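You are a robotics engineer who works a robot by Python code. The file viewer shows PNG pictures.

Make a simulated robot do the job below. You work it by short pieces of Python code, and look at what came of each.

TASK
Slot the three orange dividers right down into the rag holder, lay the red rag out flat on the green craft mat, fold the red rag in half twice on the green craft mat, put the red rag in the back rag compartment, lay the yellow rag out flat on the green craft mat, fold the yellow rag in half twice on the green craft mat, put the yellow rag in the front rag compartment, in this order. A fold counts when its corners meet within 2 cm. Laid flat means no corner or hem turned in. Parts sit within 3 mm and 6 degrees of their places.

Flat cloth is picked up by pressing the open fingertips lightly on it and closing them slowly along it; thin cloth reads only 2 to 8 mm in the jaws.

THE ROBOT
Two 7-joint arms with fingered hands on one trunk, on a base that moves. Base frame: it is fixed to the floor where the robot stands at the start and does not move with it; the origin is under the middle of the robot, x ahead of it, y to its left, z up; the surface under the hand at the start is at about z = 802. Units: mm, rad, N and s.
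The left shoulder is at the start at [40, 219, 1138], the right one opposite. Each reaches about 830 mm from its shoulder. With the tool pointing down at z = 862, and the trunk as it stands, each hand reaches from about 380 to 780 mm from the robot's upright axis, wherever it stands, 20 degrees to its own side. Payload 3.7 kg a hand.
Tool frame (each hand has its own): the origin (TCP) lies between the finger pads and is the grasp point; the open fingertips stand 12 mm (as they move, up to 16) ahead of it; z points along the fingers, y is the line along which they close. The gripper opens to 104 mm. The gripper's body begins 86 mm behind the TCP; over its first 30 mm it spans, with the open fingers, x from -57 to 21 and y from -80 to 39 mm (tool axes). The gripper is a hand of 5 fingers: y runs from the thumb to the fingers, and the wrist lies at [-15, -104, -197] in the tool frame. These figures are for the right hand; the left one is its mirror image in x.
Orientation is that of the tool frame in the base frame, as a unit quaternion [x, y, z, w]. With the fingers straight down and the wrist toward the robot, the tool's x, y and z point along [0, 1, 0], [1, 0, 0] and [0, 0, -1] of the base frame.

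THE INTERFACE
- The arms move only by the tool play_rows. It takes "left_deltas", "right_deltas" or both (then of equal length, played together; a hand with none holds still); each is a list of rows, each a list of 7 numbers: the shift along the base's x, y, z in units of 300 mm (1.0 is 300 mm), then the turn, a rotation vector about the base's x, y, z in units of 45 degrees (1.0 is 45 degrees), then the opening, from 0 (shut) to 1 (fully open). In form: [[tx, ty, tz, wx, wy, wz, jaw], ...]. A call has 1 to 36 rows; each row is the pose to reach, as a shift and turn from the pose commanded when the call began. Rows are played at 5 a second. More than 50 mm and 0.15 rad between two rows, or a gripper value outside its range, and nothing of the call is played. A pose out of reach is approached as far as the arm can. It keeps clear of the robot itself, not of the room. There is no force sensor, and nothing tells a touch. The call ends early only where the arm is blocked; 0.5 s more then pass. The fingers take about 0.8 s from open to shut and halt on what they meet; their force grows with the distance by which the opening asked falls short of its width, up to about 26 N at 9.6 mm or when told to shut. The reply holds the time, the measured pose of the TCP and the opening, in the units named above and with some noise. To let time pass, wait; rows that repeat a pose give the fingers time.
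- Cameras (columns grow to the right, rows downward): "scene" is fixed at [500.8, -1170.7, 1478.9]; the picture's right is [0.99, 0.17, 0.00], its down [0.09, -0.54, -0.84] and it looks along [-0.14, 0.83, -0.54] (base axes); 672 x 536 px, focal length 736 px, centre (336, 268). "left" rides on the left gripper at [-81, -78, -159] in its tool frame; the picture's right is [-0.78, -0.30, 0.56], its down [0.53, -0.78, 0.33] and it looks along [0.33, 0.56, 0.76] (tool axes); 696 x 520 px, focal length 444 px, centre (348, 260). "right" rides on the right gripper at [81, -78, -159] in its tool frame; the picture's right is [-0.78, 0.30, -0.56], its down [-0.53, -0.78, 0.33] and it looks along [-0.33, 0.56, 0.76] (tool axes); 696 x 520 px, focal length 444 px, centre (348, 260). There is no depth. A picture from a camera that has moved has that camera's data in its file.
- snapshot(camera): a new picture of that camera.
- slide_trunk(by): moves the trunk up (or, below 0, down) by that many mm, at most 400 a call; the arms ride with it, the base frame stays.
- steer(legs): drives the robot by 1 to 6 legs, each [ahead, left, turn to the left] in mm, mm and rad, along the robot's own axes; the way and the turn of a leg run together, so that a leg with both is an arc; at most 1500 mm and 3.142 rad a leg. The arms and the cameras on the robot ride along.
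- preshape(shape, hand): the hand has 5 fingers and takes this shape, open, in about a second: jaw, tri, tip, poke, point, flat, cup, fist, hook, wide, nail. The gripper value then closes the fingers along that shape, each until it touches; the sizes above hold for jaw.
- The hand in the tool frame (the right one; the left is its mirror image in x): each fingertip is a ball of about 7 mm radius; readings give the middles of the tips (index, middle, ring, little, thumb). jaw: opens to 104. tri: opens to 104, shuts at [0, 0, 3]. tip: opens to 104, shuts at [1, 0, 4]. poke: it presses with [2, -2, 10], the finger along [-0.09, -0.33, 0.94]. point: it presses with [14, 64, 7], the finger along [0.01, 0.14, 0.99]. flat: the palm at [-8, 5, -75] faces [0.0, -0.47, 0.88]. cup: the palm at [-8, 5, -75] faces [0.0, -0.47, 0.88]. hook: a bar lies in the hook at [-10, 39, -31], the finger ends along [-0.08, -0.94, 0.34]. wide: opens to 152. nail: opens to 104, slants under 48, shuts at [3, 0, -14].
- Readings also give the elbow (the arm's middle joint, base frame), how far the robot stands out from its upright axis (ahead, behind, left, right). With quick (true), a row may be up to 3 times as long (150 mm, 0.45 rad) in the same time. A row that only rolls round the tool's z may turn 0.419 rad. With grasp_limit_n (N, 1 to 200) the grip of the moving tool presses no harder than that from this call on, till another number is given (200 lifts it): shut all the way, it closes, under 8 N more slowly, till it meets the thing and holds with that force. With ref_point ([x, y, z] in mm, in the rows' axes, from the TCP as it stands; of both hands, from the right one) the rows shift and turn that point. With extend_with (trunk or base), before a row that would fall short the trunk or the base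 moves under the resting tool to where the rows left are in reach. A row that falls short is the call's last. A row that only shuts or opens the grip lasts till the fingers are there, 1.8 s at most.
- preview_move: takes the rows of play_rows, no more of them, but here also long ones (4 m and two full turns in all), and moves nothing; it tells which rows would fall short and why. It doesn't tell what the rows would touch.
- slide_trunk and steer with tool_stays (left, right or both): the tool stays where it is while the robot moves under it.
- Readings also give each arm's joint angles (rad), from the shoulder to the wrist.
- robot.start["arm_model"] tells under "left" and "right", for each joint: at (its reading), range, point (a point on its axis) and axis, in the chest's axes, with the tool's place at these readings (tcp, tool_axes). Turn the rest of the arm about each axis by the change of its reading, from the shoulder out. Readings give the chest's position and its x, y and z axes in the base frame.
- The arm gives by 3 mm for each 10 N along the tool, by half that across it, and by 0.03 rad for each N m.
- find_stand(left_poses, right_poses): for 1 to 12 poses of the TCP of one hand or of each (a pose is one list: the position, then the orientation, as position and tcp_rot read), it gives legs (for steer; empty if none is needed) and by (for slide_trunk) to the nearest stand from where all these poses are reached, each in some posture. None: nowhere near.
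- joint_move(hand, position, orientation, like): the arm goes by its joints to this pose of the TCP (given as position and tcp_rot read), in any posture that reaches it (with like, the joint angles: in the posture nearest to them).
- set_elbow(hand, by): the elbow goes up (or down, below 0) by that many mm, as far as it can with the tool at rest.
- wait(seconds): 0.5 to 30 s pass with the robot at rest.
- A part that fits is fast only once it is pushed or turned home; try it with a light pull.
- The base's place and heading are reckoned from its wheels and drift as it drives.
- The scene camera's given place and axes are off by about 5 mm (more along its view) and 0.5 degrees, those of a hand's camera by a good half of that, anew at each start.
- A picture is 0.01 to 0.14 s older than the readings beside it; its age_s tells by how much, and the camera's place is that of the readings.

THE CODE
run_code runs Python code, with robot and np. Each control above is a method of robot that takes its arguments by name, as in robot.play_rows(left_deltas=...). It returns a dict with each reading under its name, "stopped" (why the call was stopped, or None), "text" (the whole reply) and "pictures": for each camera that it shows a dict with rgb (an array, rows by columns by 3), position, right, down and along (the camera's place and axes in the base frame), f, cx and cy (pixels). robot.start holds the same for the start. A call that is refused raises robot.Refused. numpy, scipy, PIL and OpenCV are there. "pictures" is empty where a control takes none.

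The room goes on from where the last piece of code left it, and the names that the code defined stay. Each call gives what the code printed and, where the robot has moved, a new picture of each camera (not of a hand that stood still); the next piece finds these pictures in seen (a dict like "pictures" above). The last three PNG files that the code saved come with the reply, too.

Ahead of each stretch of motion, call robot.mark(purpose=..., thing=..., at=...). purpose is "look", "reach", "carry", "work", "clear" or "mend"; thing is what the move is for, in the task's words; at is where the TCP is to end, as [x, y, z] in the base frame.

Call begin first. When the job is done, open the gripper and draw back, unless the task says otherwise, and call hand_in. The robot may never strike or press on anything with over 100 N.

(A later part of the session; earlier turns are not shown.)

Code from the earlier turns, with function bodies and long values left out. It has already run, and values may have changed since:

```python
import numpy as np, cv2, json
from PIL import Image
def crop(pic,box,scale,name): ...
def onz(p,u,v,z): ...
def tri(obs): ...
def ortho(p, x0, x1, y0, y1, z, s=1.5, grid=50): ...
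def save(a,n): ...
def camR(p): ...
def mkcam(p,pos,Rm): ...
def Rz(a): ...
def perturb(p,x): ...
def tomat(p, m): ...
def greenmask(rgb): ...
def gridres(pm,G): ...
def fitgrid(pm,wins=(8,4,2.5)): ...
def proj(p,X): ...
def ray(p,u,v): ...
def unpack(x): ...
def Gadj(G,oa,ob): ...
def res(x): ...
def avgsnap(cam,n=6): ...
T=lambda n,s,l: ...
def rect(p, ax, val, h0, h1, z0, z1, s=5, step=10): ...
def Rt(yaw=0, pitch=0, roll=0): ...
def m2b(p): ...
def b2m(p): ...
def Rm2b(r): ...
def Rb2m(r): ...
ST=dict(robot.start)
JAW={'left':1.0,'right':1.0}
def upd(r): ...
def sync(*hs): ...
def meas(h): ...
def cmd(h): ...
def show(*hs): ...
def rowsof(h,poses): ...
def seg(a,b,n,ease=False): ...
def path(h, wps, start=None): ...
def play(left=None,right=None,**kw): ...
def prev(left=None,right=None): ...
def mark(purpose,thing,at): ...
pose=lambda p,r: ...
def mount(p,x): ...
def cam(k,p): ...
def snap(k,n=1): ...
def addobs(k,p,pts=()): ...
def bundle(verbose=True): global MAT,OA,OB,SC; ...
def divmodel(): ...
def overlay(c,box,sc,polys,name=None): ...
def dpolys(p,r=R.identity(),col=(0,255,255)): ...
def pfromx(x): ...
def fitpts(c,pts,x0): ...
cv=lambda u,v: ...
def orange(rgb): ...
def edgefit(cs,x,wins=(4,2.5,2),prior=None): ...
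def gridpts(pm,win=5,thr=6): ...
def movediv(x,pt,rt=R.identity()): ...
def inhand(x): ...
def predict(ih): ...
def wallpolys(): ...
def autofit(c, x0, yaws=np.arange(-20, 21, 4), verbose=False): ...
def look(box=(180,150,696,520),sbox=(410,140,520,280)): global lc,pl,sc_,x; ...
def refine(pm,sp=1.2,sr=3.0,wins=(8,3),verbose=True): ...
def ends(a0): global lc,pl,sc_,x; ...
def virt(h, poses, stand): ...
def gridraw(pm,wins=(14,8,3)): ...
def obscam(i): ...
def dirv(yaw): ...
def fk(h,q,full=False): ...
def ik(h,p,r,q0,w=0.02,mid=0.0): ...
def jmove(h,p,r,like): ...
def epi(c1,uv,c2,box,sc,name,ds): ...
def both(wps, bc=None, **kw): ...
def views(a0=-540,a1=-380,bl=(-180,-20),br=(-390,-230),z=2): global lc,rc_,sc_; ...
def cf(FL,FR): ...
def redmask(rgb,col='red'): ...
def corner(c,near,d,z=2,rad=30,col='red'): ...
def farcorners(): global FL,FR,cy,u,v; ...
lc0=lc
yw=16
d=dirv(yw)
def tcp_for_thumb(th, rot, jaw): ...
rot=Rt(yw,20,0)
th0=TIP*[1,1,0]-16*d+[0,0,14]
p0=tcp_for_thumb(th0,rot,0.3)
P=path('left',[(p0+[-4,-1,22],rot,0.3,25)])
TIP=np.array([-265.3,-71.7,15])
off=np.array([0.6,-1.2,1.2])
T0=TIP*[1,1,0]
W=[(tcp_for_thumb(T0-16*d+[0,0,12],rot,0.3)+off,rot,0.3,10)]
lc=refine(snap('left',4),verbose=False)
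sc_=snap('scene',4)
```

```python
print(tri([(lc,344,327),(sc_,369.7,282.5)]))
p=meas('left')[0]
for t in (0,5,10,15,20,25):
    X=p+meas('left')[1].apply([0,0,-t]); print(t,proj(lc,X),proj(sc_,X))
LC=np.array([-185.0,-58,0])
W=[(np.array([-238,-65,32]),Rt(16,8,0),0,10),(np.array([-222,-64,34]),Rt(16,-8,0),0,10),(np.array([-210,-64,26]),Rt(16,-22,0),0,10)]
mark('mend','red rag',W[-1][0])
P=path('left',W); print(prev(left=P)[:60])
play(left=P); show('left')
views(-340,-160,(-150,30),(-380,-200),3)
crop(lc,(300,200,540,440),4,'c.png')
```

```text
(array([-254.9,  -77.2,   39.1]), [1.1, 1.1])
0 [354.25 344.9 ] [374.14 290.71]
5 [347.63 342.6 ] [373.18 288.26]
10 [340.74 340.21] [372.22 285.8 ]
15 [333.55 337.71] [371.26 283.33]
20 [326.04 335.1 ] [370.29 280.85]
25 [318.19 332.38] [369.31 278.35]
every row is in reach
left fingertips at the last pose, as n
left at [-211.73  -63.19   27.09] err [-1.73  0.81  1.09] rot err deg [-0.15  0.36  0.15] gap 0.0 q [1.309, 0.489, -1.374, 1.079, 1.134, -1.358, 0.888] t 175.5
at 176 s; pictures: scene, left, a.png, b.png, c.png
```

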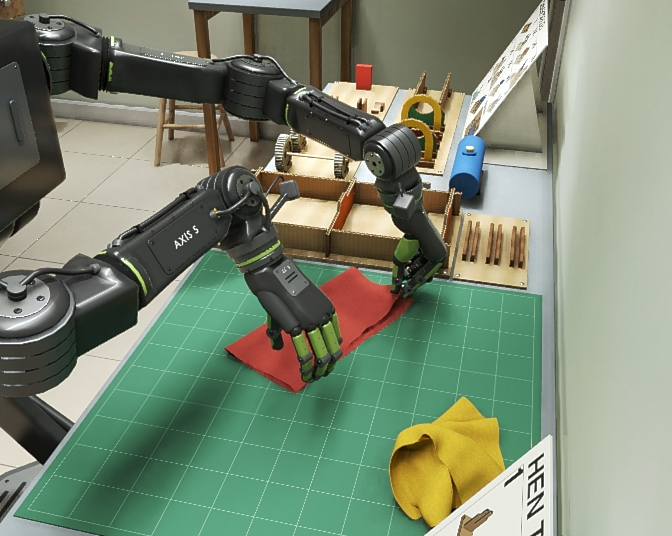

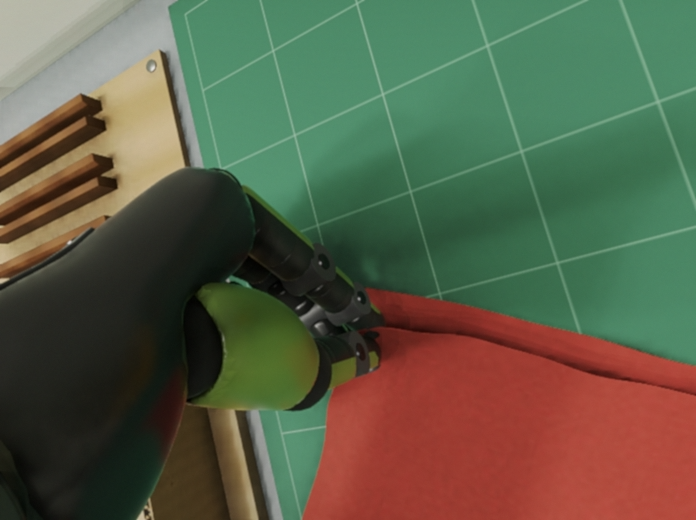

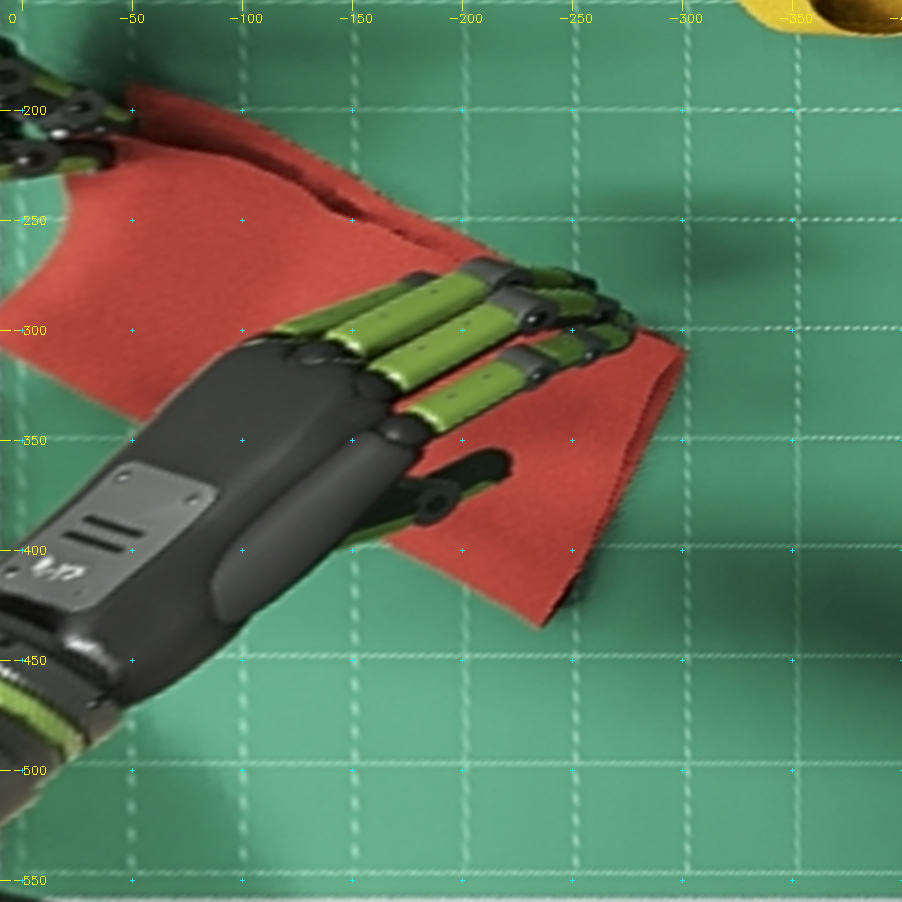

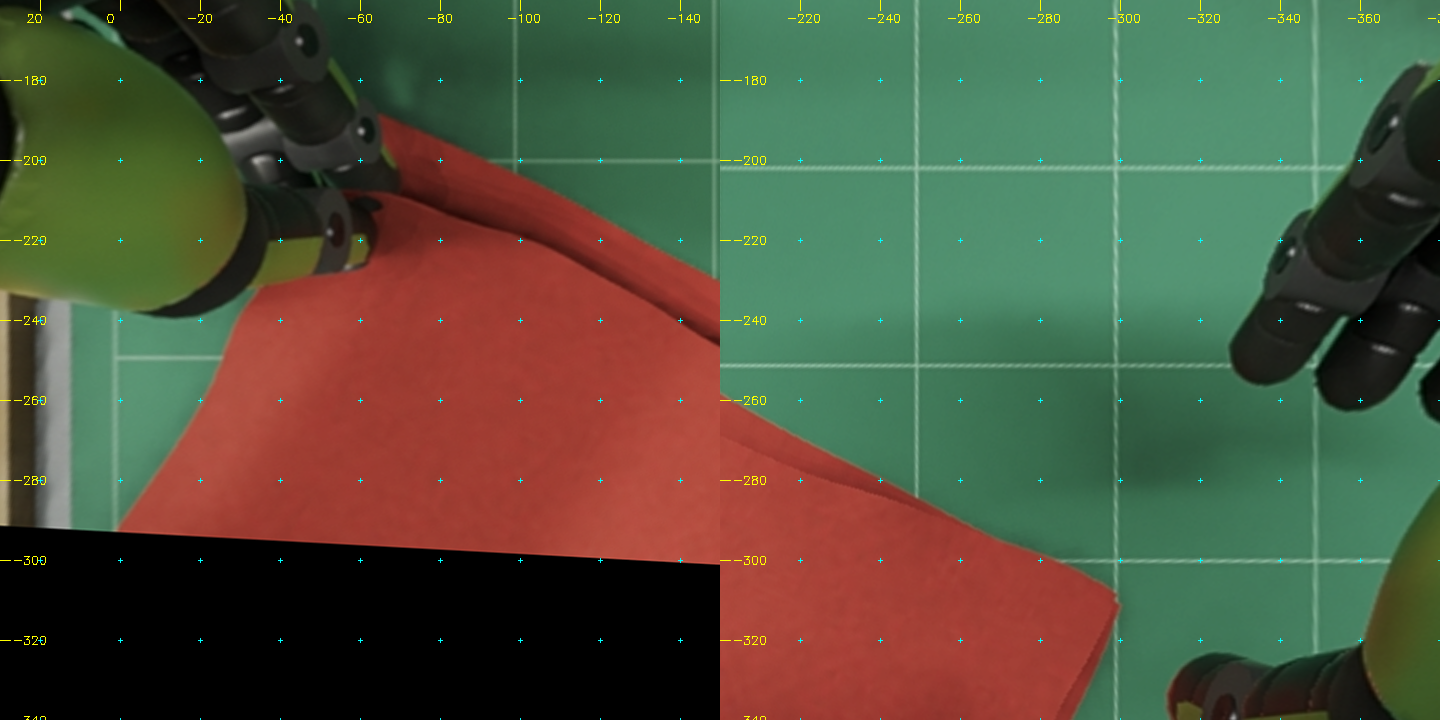

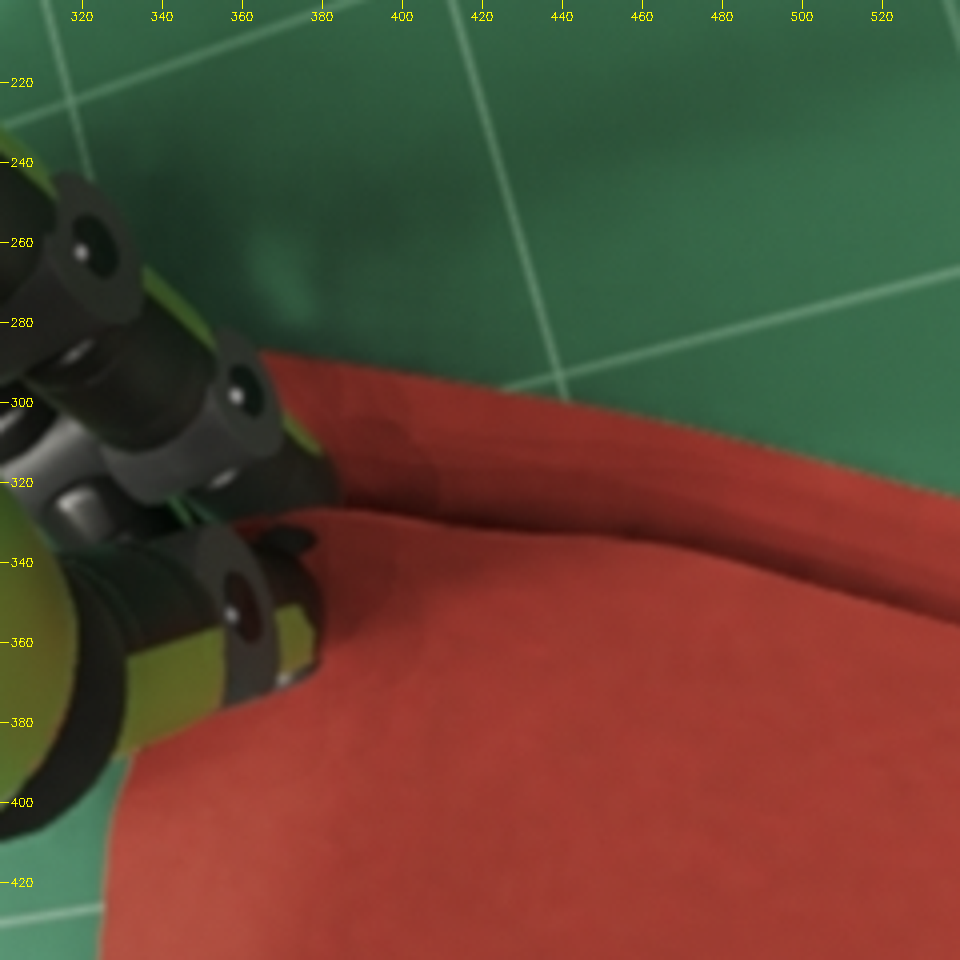

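```python
W=[(np.array([-202,-66,23]),Rt(16,-23,0),0,6),(np.array([-196,-66,17]),Rt(16,-24,0),0,6)]
mark('mend','red rag',W[-1][0])
play(left=path('left',W)); show('left')
views(-340,-160,(-150,30),(-380,-200),3)
crop(lc,(300,200,540,440),4,'c.png')
```

```text
left at [-197.19  -65.92   14.99] err [-1.19  0.08 -2.01] rot err deg [-0.16  0.09  0.04] gap 0.0 q [1.307, 0.405, -1.363, 0.902, 1.159, -1.337, 0.792] t 176.7
at 177 s; pictures: scene, left, a.png, b.png, c.png
```

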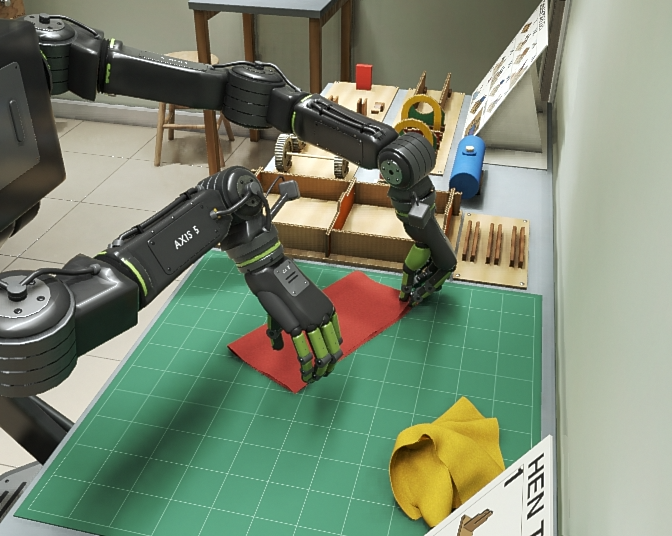

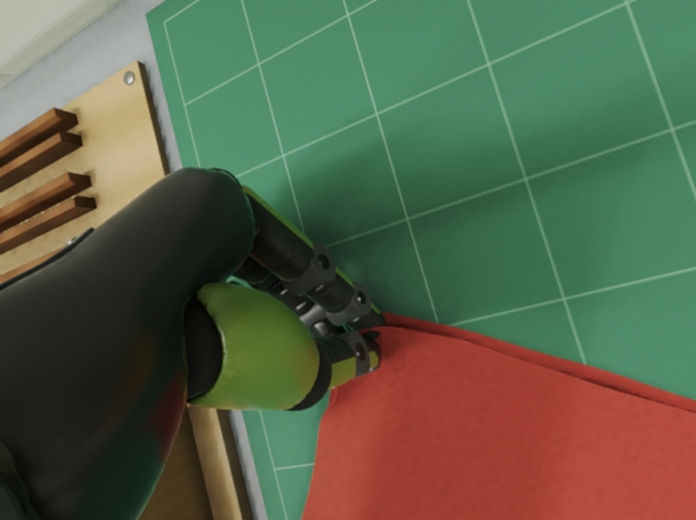

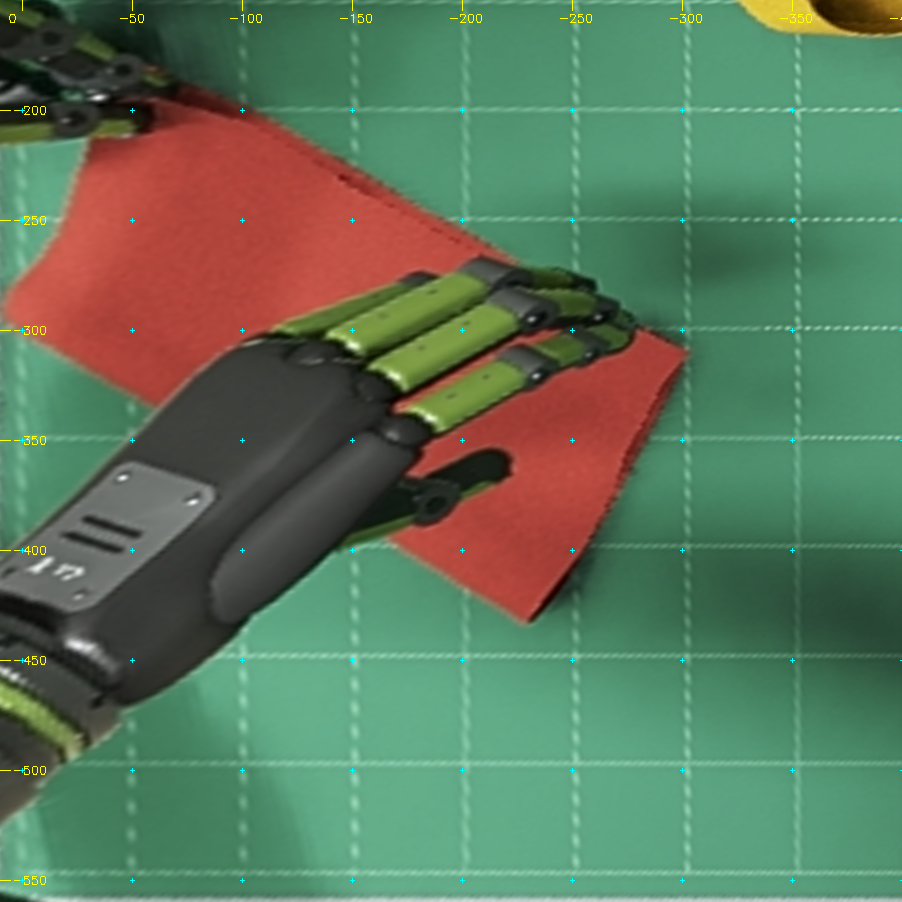

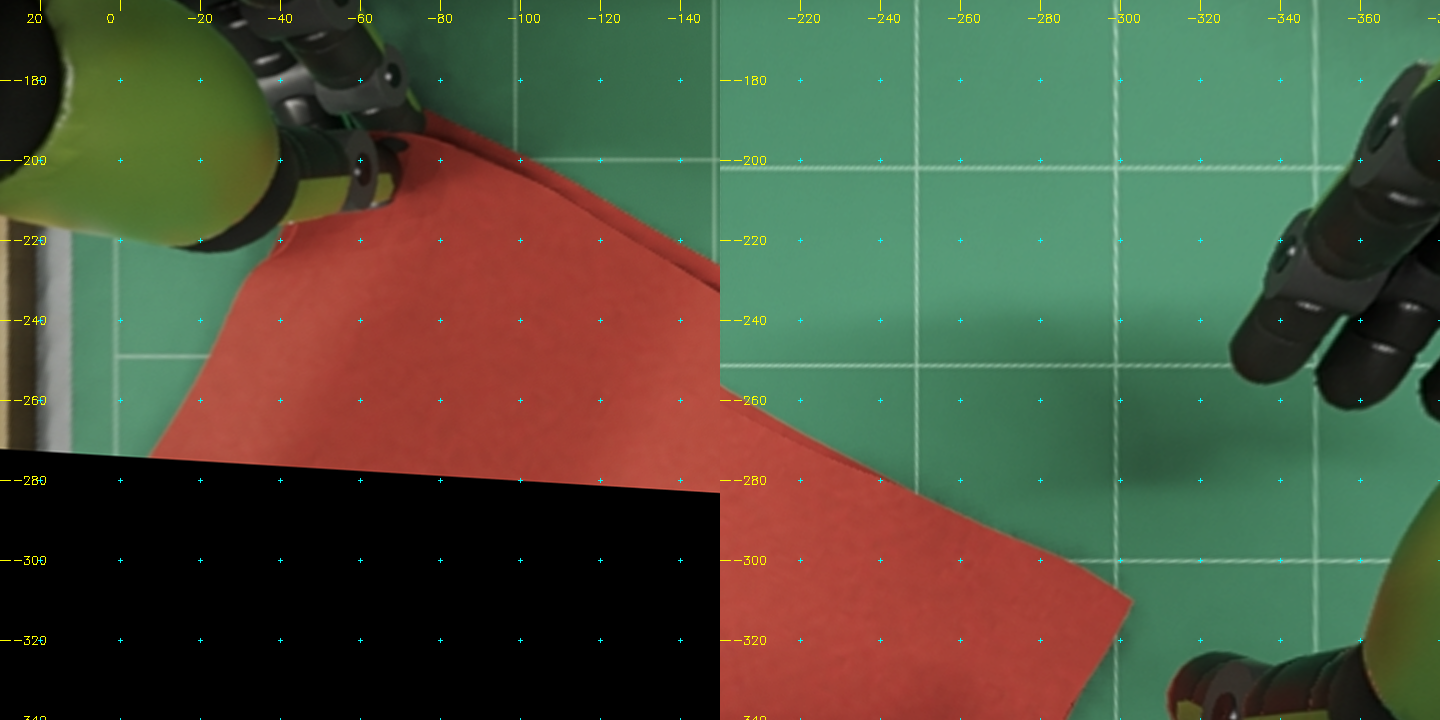

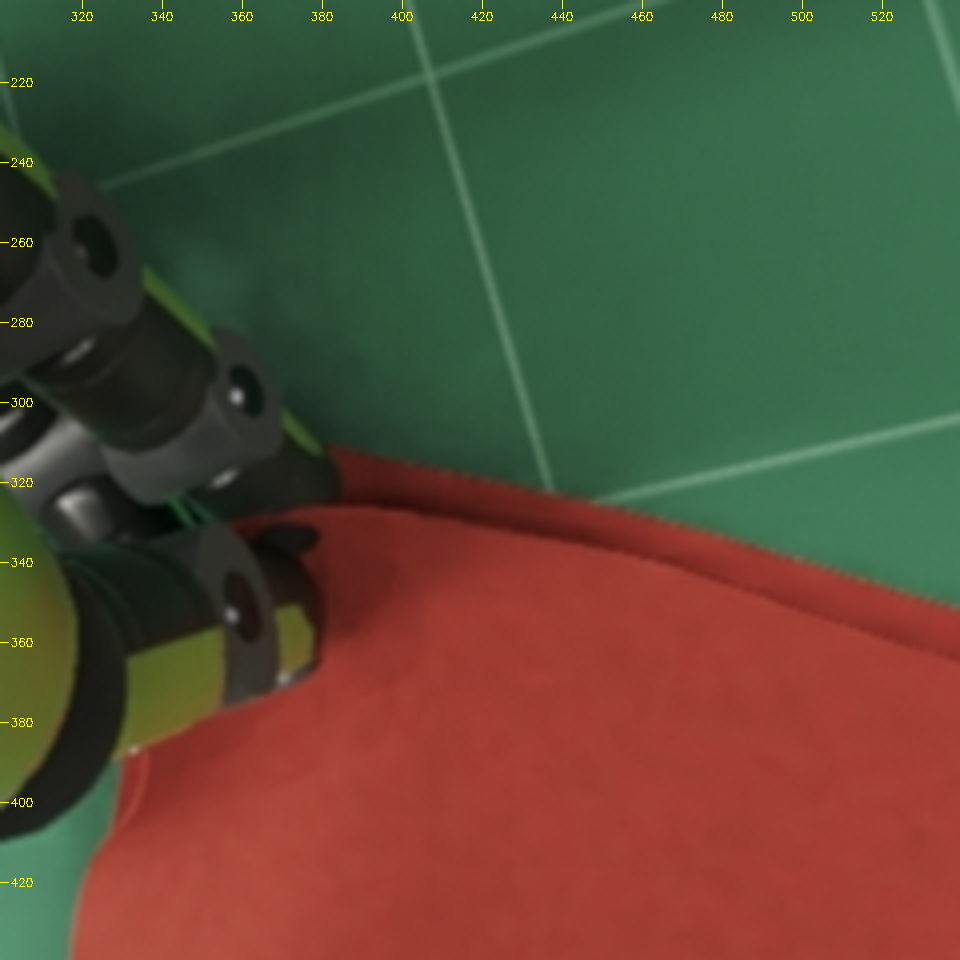

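```python
p,r_=cmd('left'); th=p+r_.apply([0,-8,2.5]); print(th)
W=[]
for ds,dz,pi,j in ((0,1,-18,0.1),(2,1,-8,0.25),(5,1,0,0.4),(6,14,0,0.45),(0,45,0,0.5)):
    ro=Rt(16,pi,0); W.append((tcp_for_thumb(th+ds*d+[0,0,dz],ro,j),ro,j,25))
mark('clear','red rag',W[-1][0])
play(left=path('left',W)); show('left')
views(-340,-160,(-150,30),(-380,-200),3)
print({k:v for k,v in ST.items() if 'out' in k or 'stand' in k})
```

```text
[-204.    -68.29   17.97]
left at [-174.01  -59.4    64.49] err [-2.69 -0.47 -0.98] rot err deg [ 0.07  0.09 -0.  ] gap 50.3 q [1.33, 0.579, -1.428, 1.346, 0.789, -1.232, 1.157] t 178.7
{'stands out': [706.0, 354.0, 448.0, 365.0], "left joints allow a turn about the tool's z of": [1.571, -1.222], "right joints allow a turn about the tool's z of": [1.92, -2.793]}
at 179 s; pictures: scene, left, a.png, b.png
```

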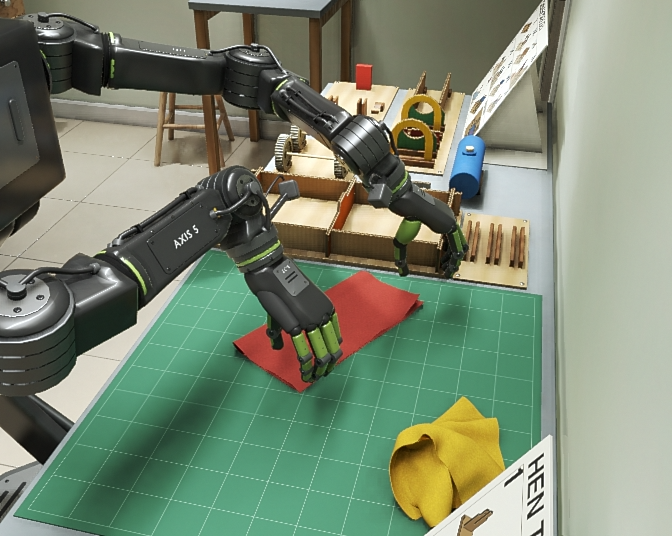

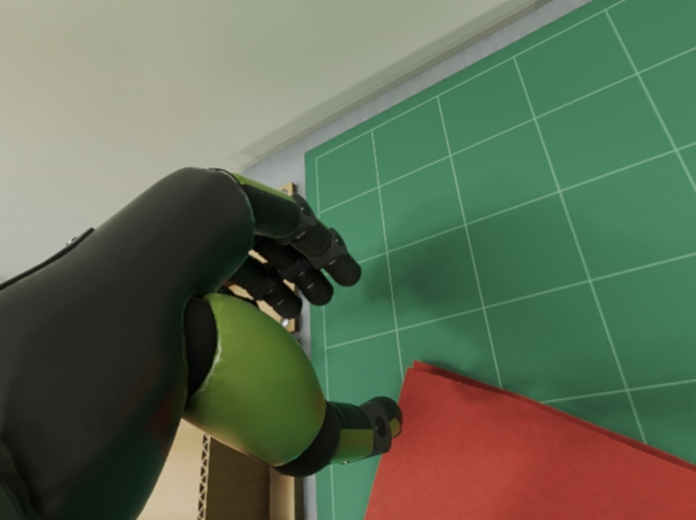

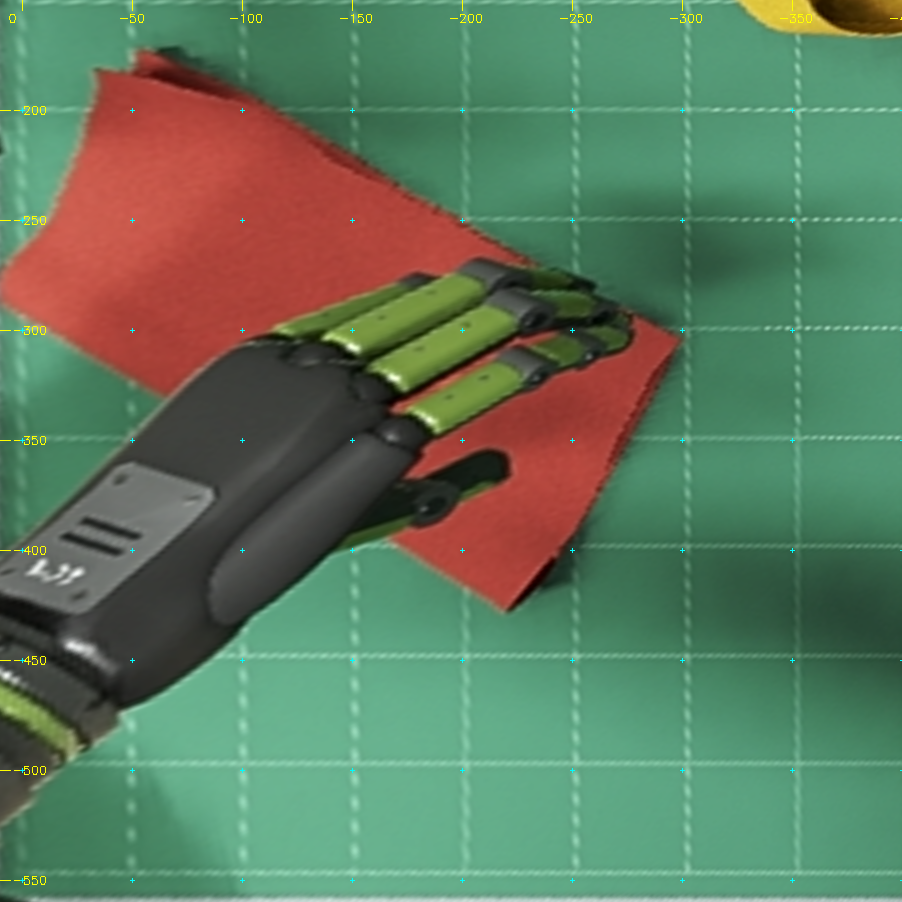

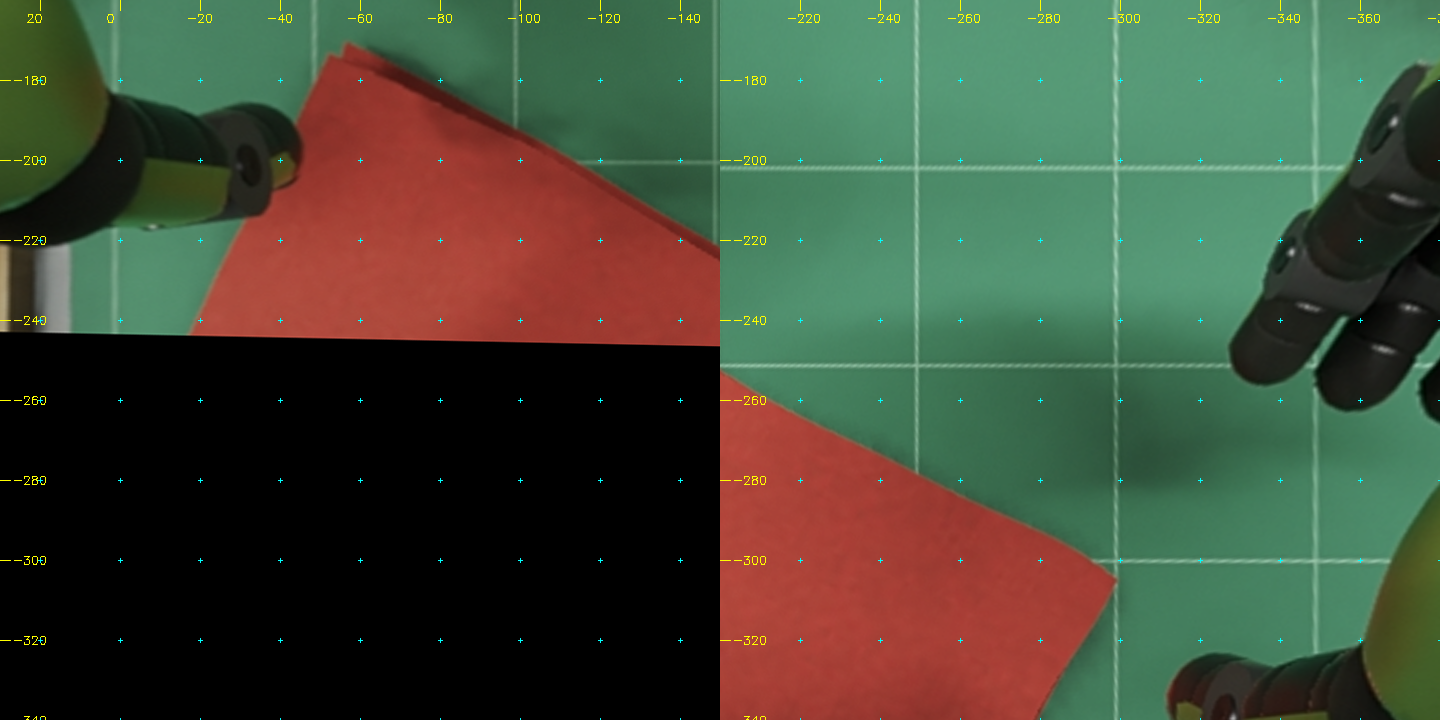

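```python
sc_=snap('scene',8)
crop(sc_,(220,320,330,400),9,'a.png')
crop(sc_,(340,255,440,325),9,'c.png')
RF=np.array([-305,-299,0.]);RN=np.array([-427,-224,0.])
for yl,yr in ((15,105),(25,95),(30,90),(5,90),(5,80)):
    PL=path('left',[(RN+20*dirv(yl)+[0,0,60],Rt(yl,2,0),0.5,40),(RN+20*dirv(yl)+[0,0,9],None,None,40)])
    PR=path('right',[(RF+20*dirv(yr)+[0,0,60],Rt(yr,2,0),0.5,40),(RF+20*dirv(yr)+[0,0,9],None,None,40)])
    n=max(len(PL),len(PR)); 
    print(yl,yr,len(PL),len(PR),prev(left=PL+[PL[-1]]*(n-len(PL)),right=PR+[PR[-1]]*(n-len(PR)))[:500]);print()
```

```text
15 105 10 19 every row is in reach
left fingertips at the last pose, as now bent (base frame): [[277.0, -364.0, 809.0], [273.0, -347.0, 809.0], [270.0, -331.0, 813.0], [270.0, -315.0, 825.0], [210.0, -369.0, 808.0]]
right fingertips at the last pose, as now bent (base frame): [[324.0, -402.0, 810.0], [340.0, -399.0, 810.0], [357.0, -396.0, 814.0], [371.0, -390.0, 826.0], [342.0, -467.0, 809.0]]

25 95 10 18 every row is in reach
left fingertips at the last pose, as now bent (base frame): [[275.0, -355.0, 809.0], [269.0, -339.0, 809.0], [263.0, -324.0, 813.0], [260.0, -308.0, 825.0], [211.0, -371.0, 808.0]]
right fingertips at the last pose, as now bent (base frame): [[333.0, -400.0, 810.0], [350.0, -400.0, 810.0], [367.0, -400.0, 814.0], [382.0, -397.0, 826.0], [340.0, -467.0, 809.0]]

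30 90 10 17 every row is in reach
left fingertips at the last pose, as now bent (base frame): [[274.0, -350.0, 809.0], [266.0, -335.0, 809.0], [259.0, -320.0, 813.0], [255.0, -305.0, 825.0], [211.0, -373.0, 808.0]]
right fingertips at the last pose, as now bent (base frame): [[337.0, -400.0, 810.0], [354.0, -401.0, 810.0], [371.0, -402.0, 814.0], [386.0, -401.0, 826.0], [339.0, -467.0, 809.0]]

5 90 10 17 every row is in reach
left fingertips at the last pose, as now bent (base frame): [[276.0, -373.0, 809.0], [276.0, -356.0, 809.0], [276.0, -340.0, 813.0], [278.0, -324.0, 825.0], [210.0, -367.0, 808.0]]
right fingertips at the last pose, as now bent (base frame): [[337.0, -400.0, 810.0], [354.0, -401.0, 810.0], [371.0, -402.0, 814.0], [386.0, -401.0, 826.0], [339.0, -467.0, 809.0]]

5 80 10 16 every row is in reach
left fingertips at the last pose, as now bent (base frame): [[276.0, -373.0, 809.0], [276.0, -356.0, 809.0], [276.0, -340.0, 813.0], [278.0, -324.0, 825.0], [210.0, -367.0, 808.0]]
right fingertips at the last pose, as now bent (base frame): [[347.0, -400.0, 810.0], [363.0, -404.0, 810.0], [380.0, -409.0, 814.0], [395.0, -410.0, 826.0], [336.0, -467.0, 809.0]]
at 179 s; pictures: scene, a.png, c.png
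```

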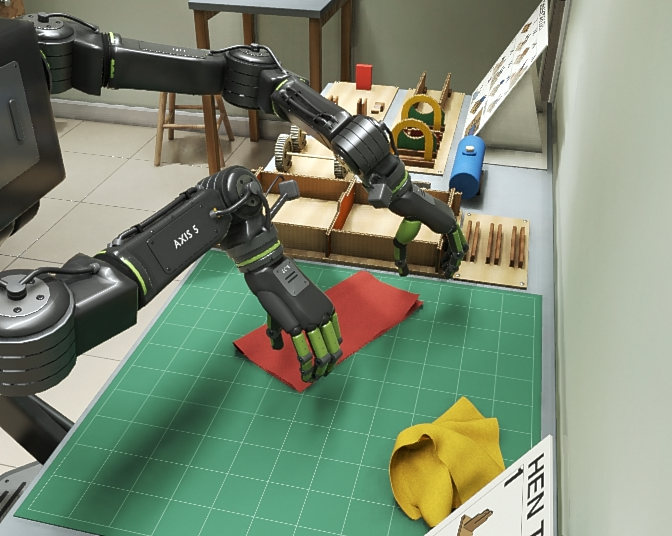

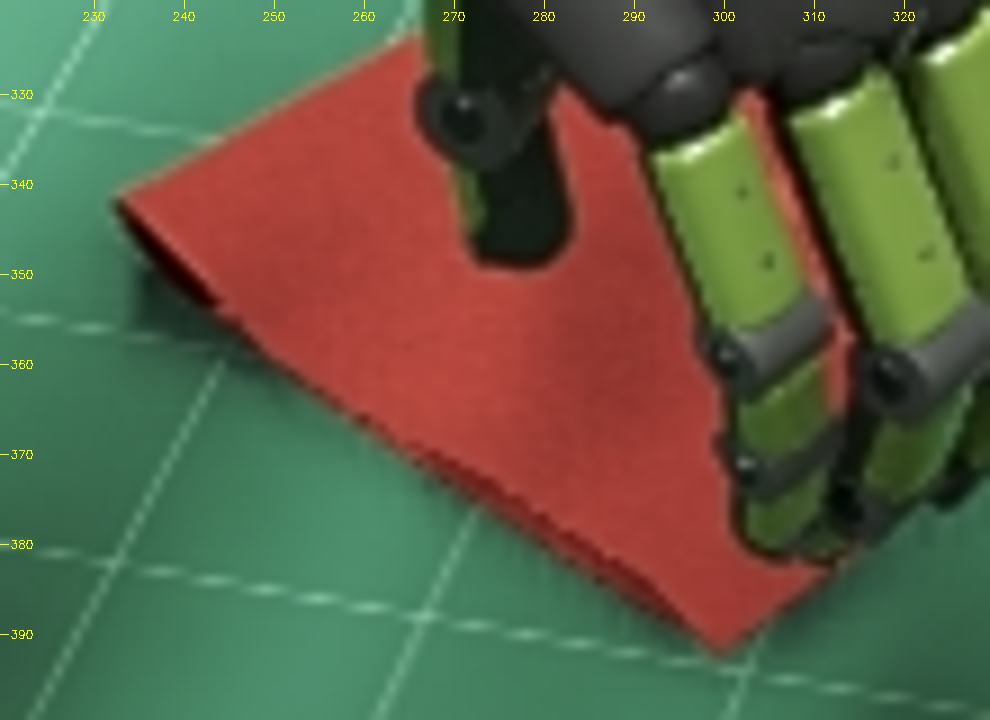

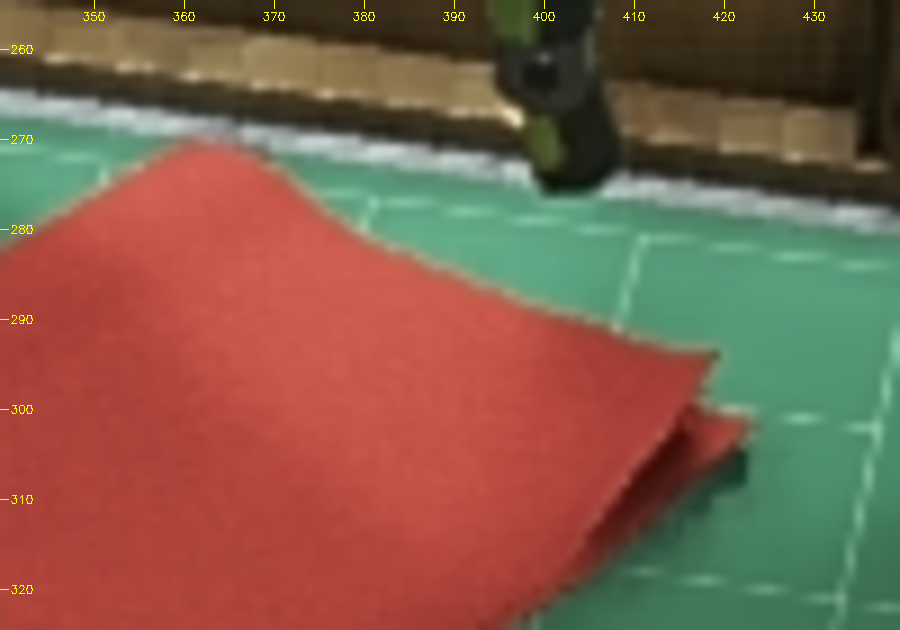

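```python
lc=refine(snap('left',6),verbose=False)
crop(lc,(380,340,460,400),12,'b.png')
U=tri([(sc_,419.3,293.6),(lc,407,367.5)]);L_=tri([(sc_,423.4,301.3),(lc,413.5,360.3)]);print(U,L_,np.linalg.norm(U[0]-L_[0]))
rc_=refine(snap('right',6),verbose=False); crop(rc_,(200,320,320,440),7,'c.png')
print(proj(rc_,np.array([-305,-299,3.])))
```

```text
(array([-178.4,  -61.3,   21.8]), [0.2, 0.2]) (array([-171.5,  -57.9,    5.9]), [0.0, 0.0]) 17.6629555850656
[279.19 358.69]
at 179 s; pictures: b.png, c.png
```

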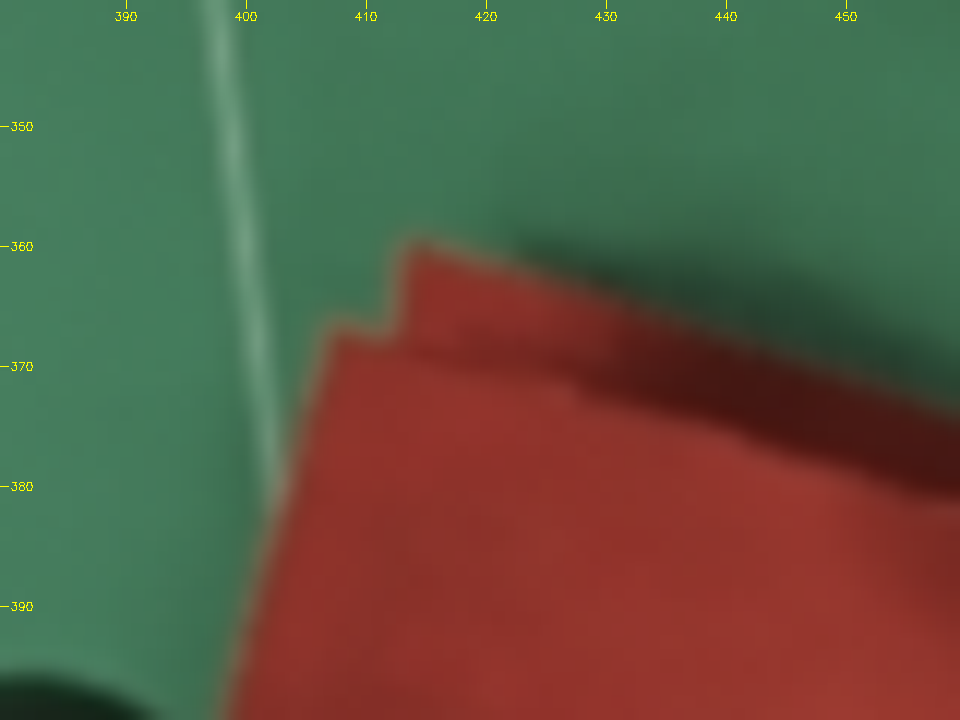

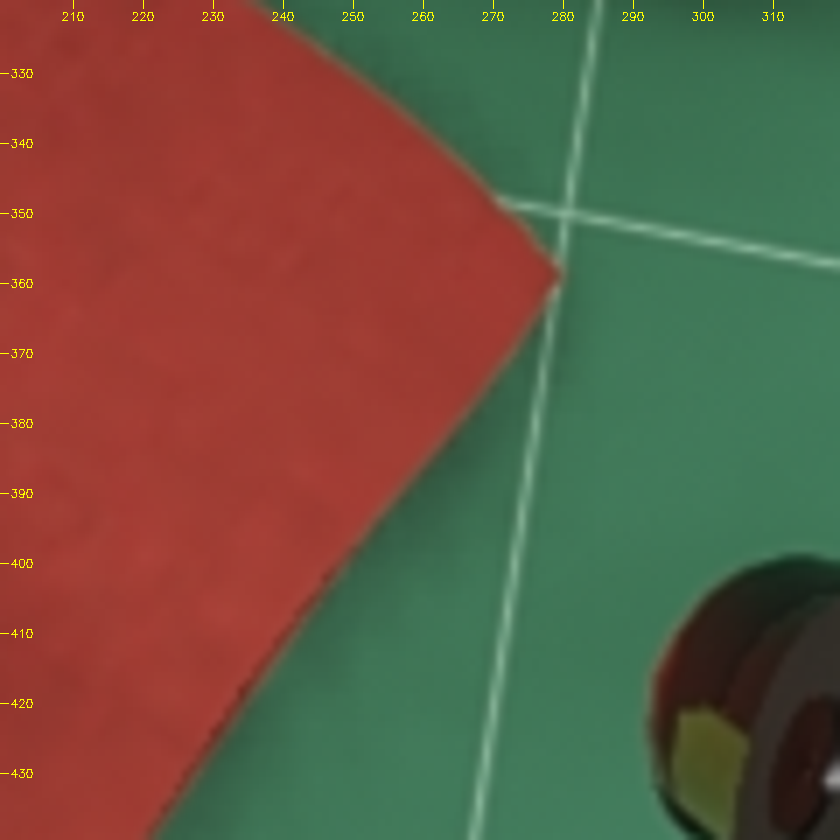

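```python
ro=Rt(16,8,0)
W=[(tcp_for_thumb([-192,-66,32],ro,0.5),ro,0.5,25),(tcp_for_thumb([-184,-64,11.5],ro,0.5),ro,0.5,8),(None,None,None,8,2),(tcp_for_thumb([-184,-64,45],ro,0.5),ro,0.5,18)]
mark('work','red rag',W[1][0])
play(left=path('left',W))
yl,yr=15,103
PL=path('left',[(np.array([-230,-90,75]),Rt(16,4,0),0.45,45),(RN+14*dirv(yl)+[0,0,55],Rt(yl,2,0),0.4,45)])
PR=path('right',[(RF+14*dirv(yr)+[0,0,55],Rt(yr,2,0),0.4,40)])
PR=seg((*cmd('right'),JAW['right']),(RF+14*dirv(yr)+[0,0,55],Rt(yr,2,0),0.4),15)
PL=seg((*cmd('left'),JAW['left']),(np.array([-240,-100,72]),Rt(16,4,0),0.45),4)+seg((np.array([-240,-100,72]),Rt(16,4,0),0.45),(RN+14*dirv(yl)+[0,0,55],Rt(yl,2,0),0.4),11)
print(prev(left=PL,right=PR)[:60])
mark('reach','red rag',PR[-1][0])
play(left=PL,right=PR); show()
views(-460,-280,(-290,-160),(-350,-220),3)
crop(sc_,(340,255,440,325),9,'c.png')
```

```text
every row is in reach
left fingertips at the last pose, as n
left at [-413.37 -220.59   54.39] err [ 0.1  -0.21 -0.61] rot err deg [-0.04  0.04  0.26] gap 41.9 q [1.215, 0.377, -1.569, 2.136, 0.578, -1.902, 1.89] t 184.6
right at [-308.74 -286.35   55.29] err [-0.59 -0.99  0.29] rot err deg [-0.19  0.16  0.41] gap 42.0 q [1.274, 0.389, -1.356, 1.211, 1.883, -1.234, -1.131] t 184.6
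at 185 s; pictures: scene, right, left, a.png, b.png, c.png
```

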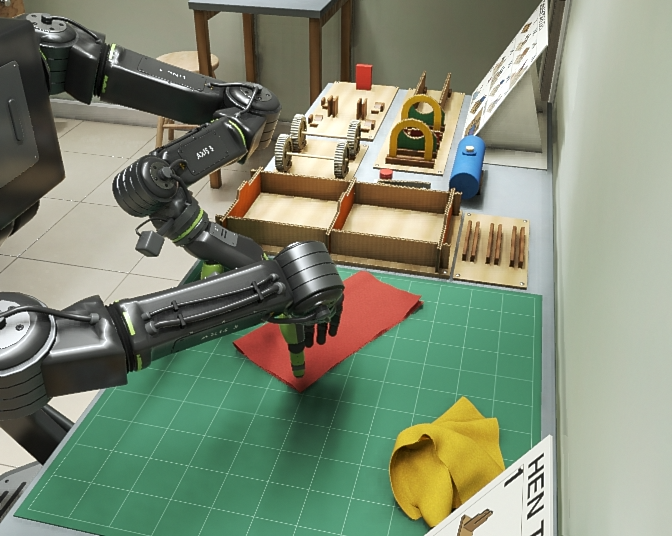

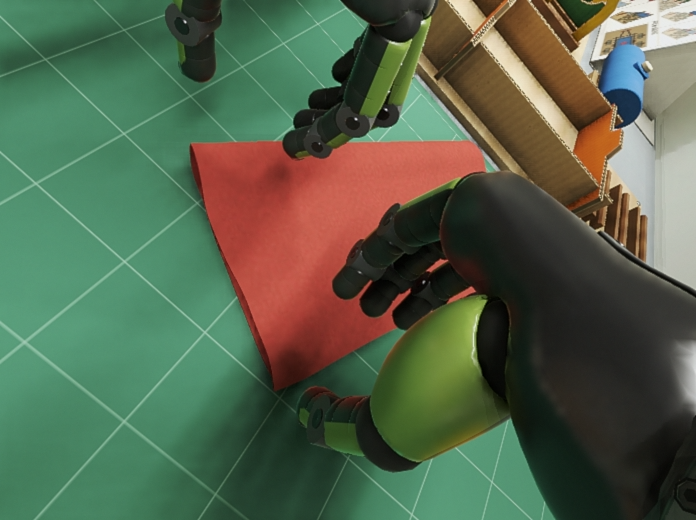

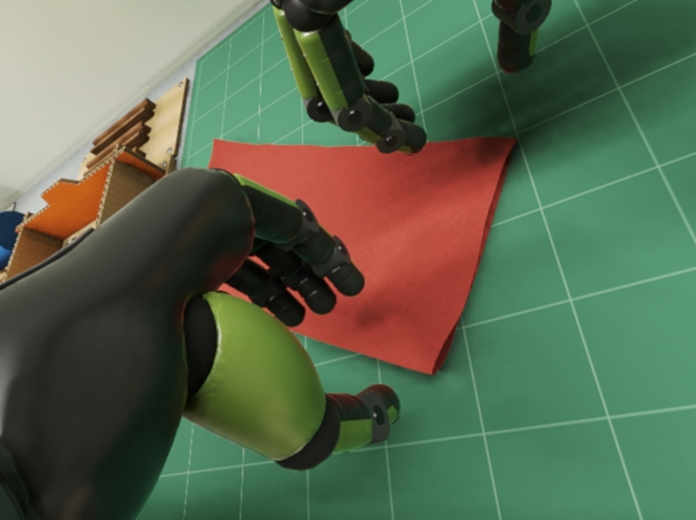

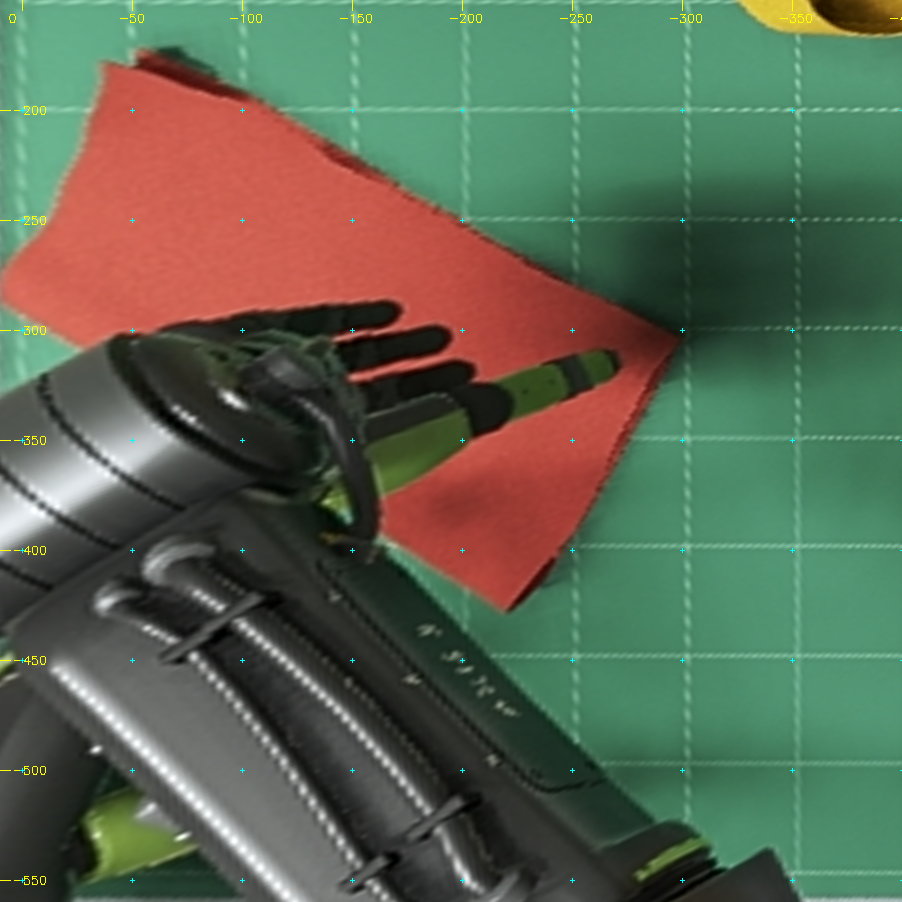

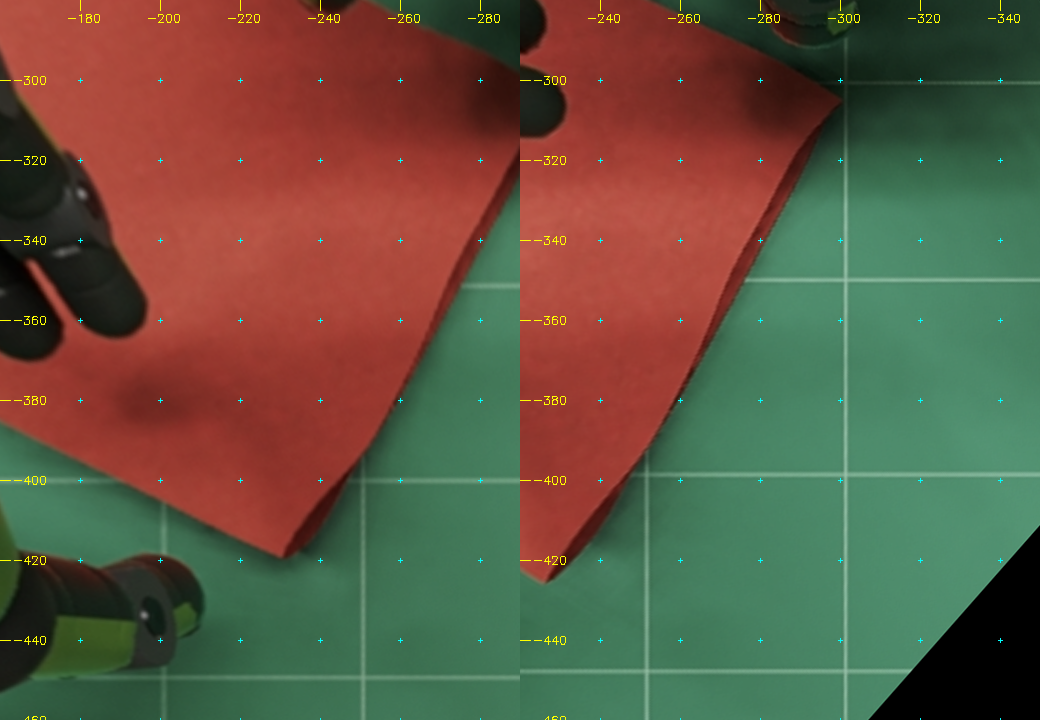

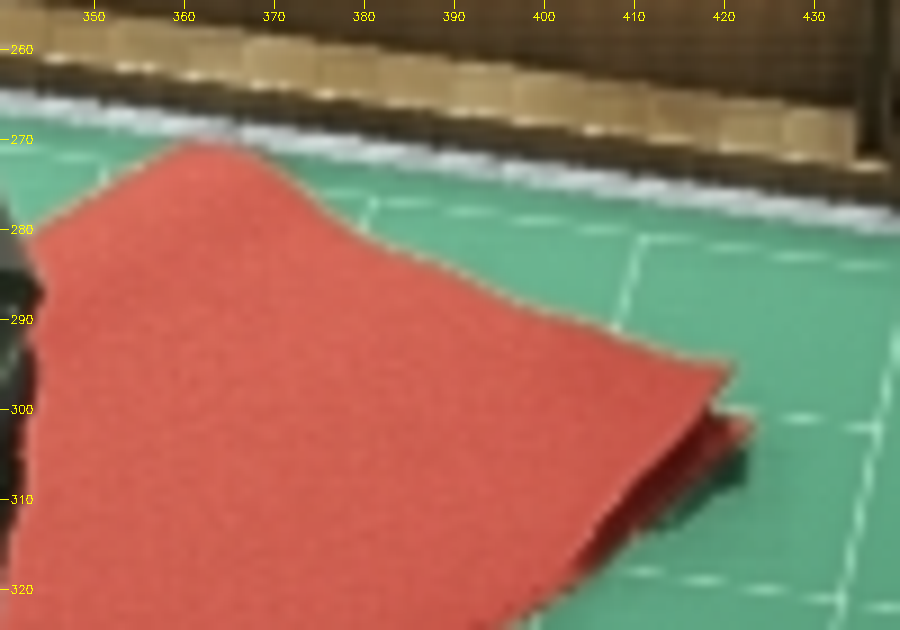

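```python
def zoom(pic,u,v,r=30,s=8):
    crop(pic,(int(u)-r,int(v)-r,int(u)+r,int(v)+r),s,'t.png'); return np.array(Image.open('t.png'))
lc=refine(snap('left',6),verbose=False);rc_=refine(snap('right',6),verbose=False)
A=np.vstack([np.hstack([zoom(lc,434,365),zoom(rc_,195,155)]),np.hstack([zoom(lc,510,145),zoom(rc_,275,380)])])
save(A,'a.png')
print(tri([(lc,433,374.5),(rc_,190.5,143.5),(sc_,232.5,341.7)]))
print(tri([(lc,517.5,138),(rc_,275,391),(sc_,299.6,392.3)]))
```

```text
(array([-422.2, -235.6,   14.5]), [0.8, 0.2, 0.6])
(array([-304.3, -299.9,    1.8]), [0.3, 0.1, 0.2])
at 185 s; pictures: t.png, a.png
```

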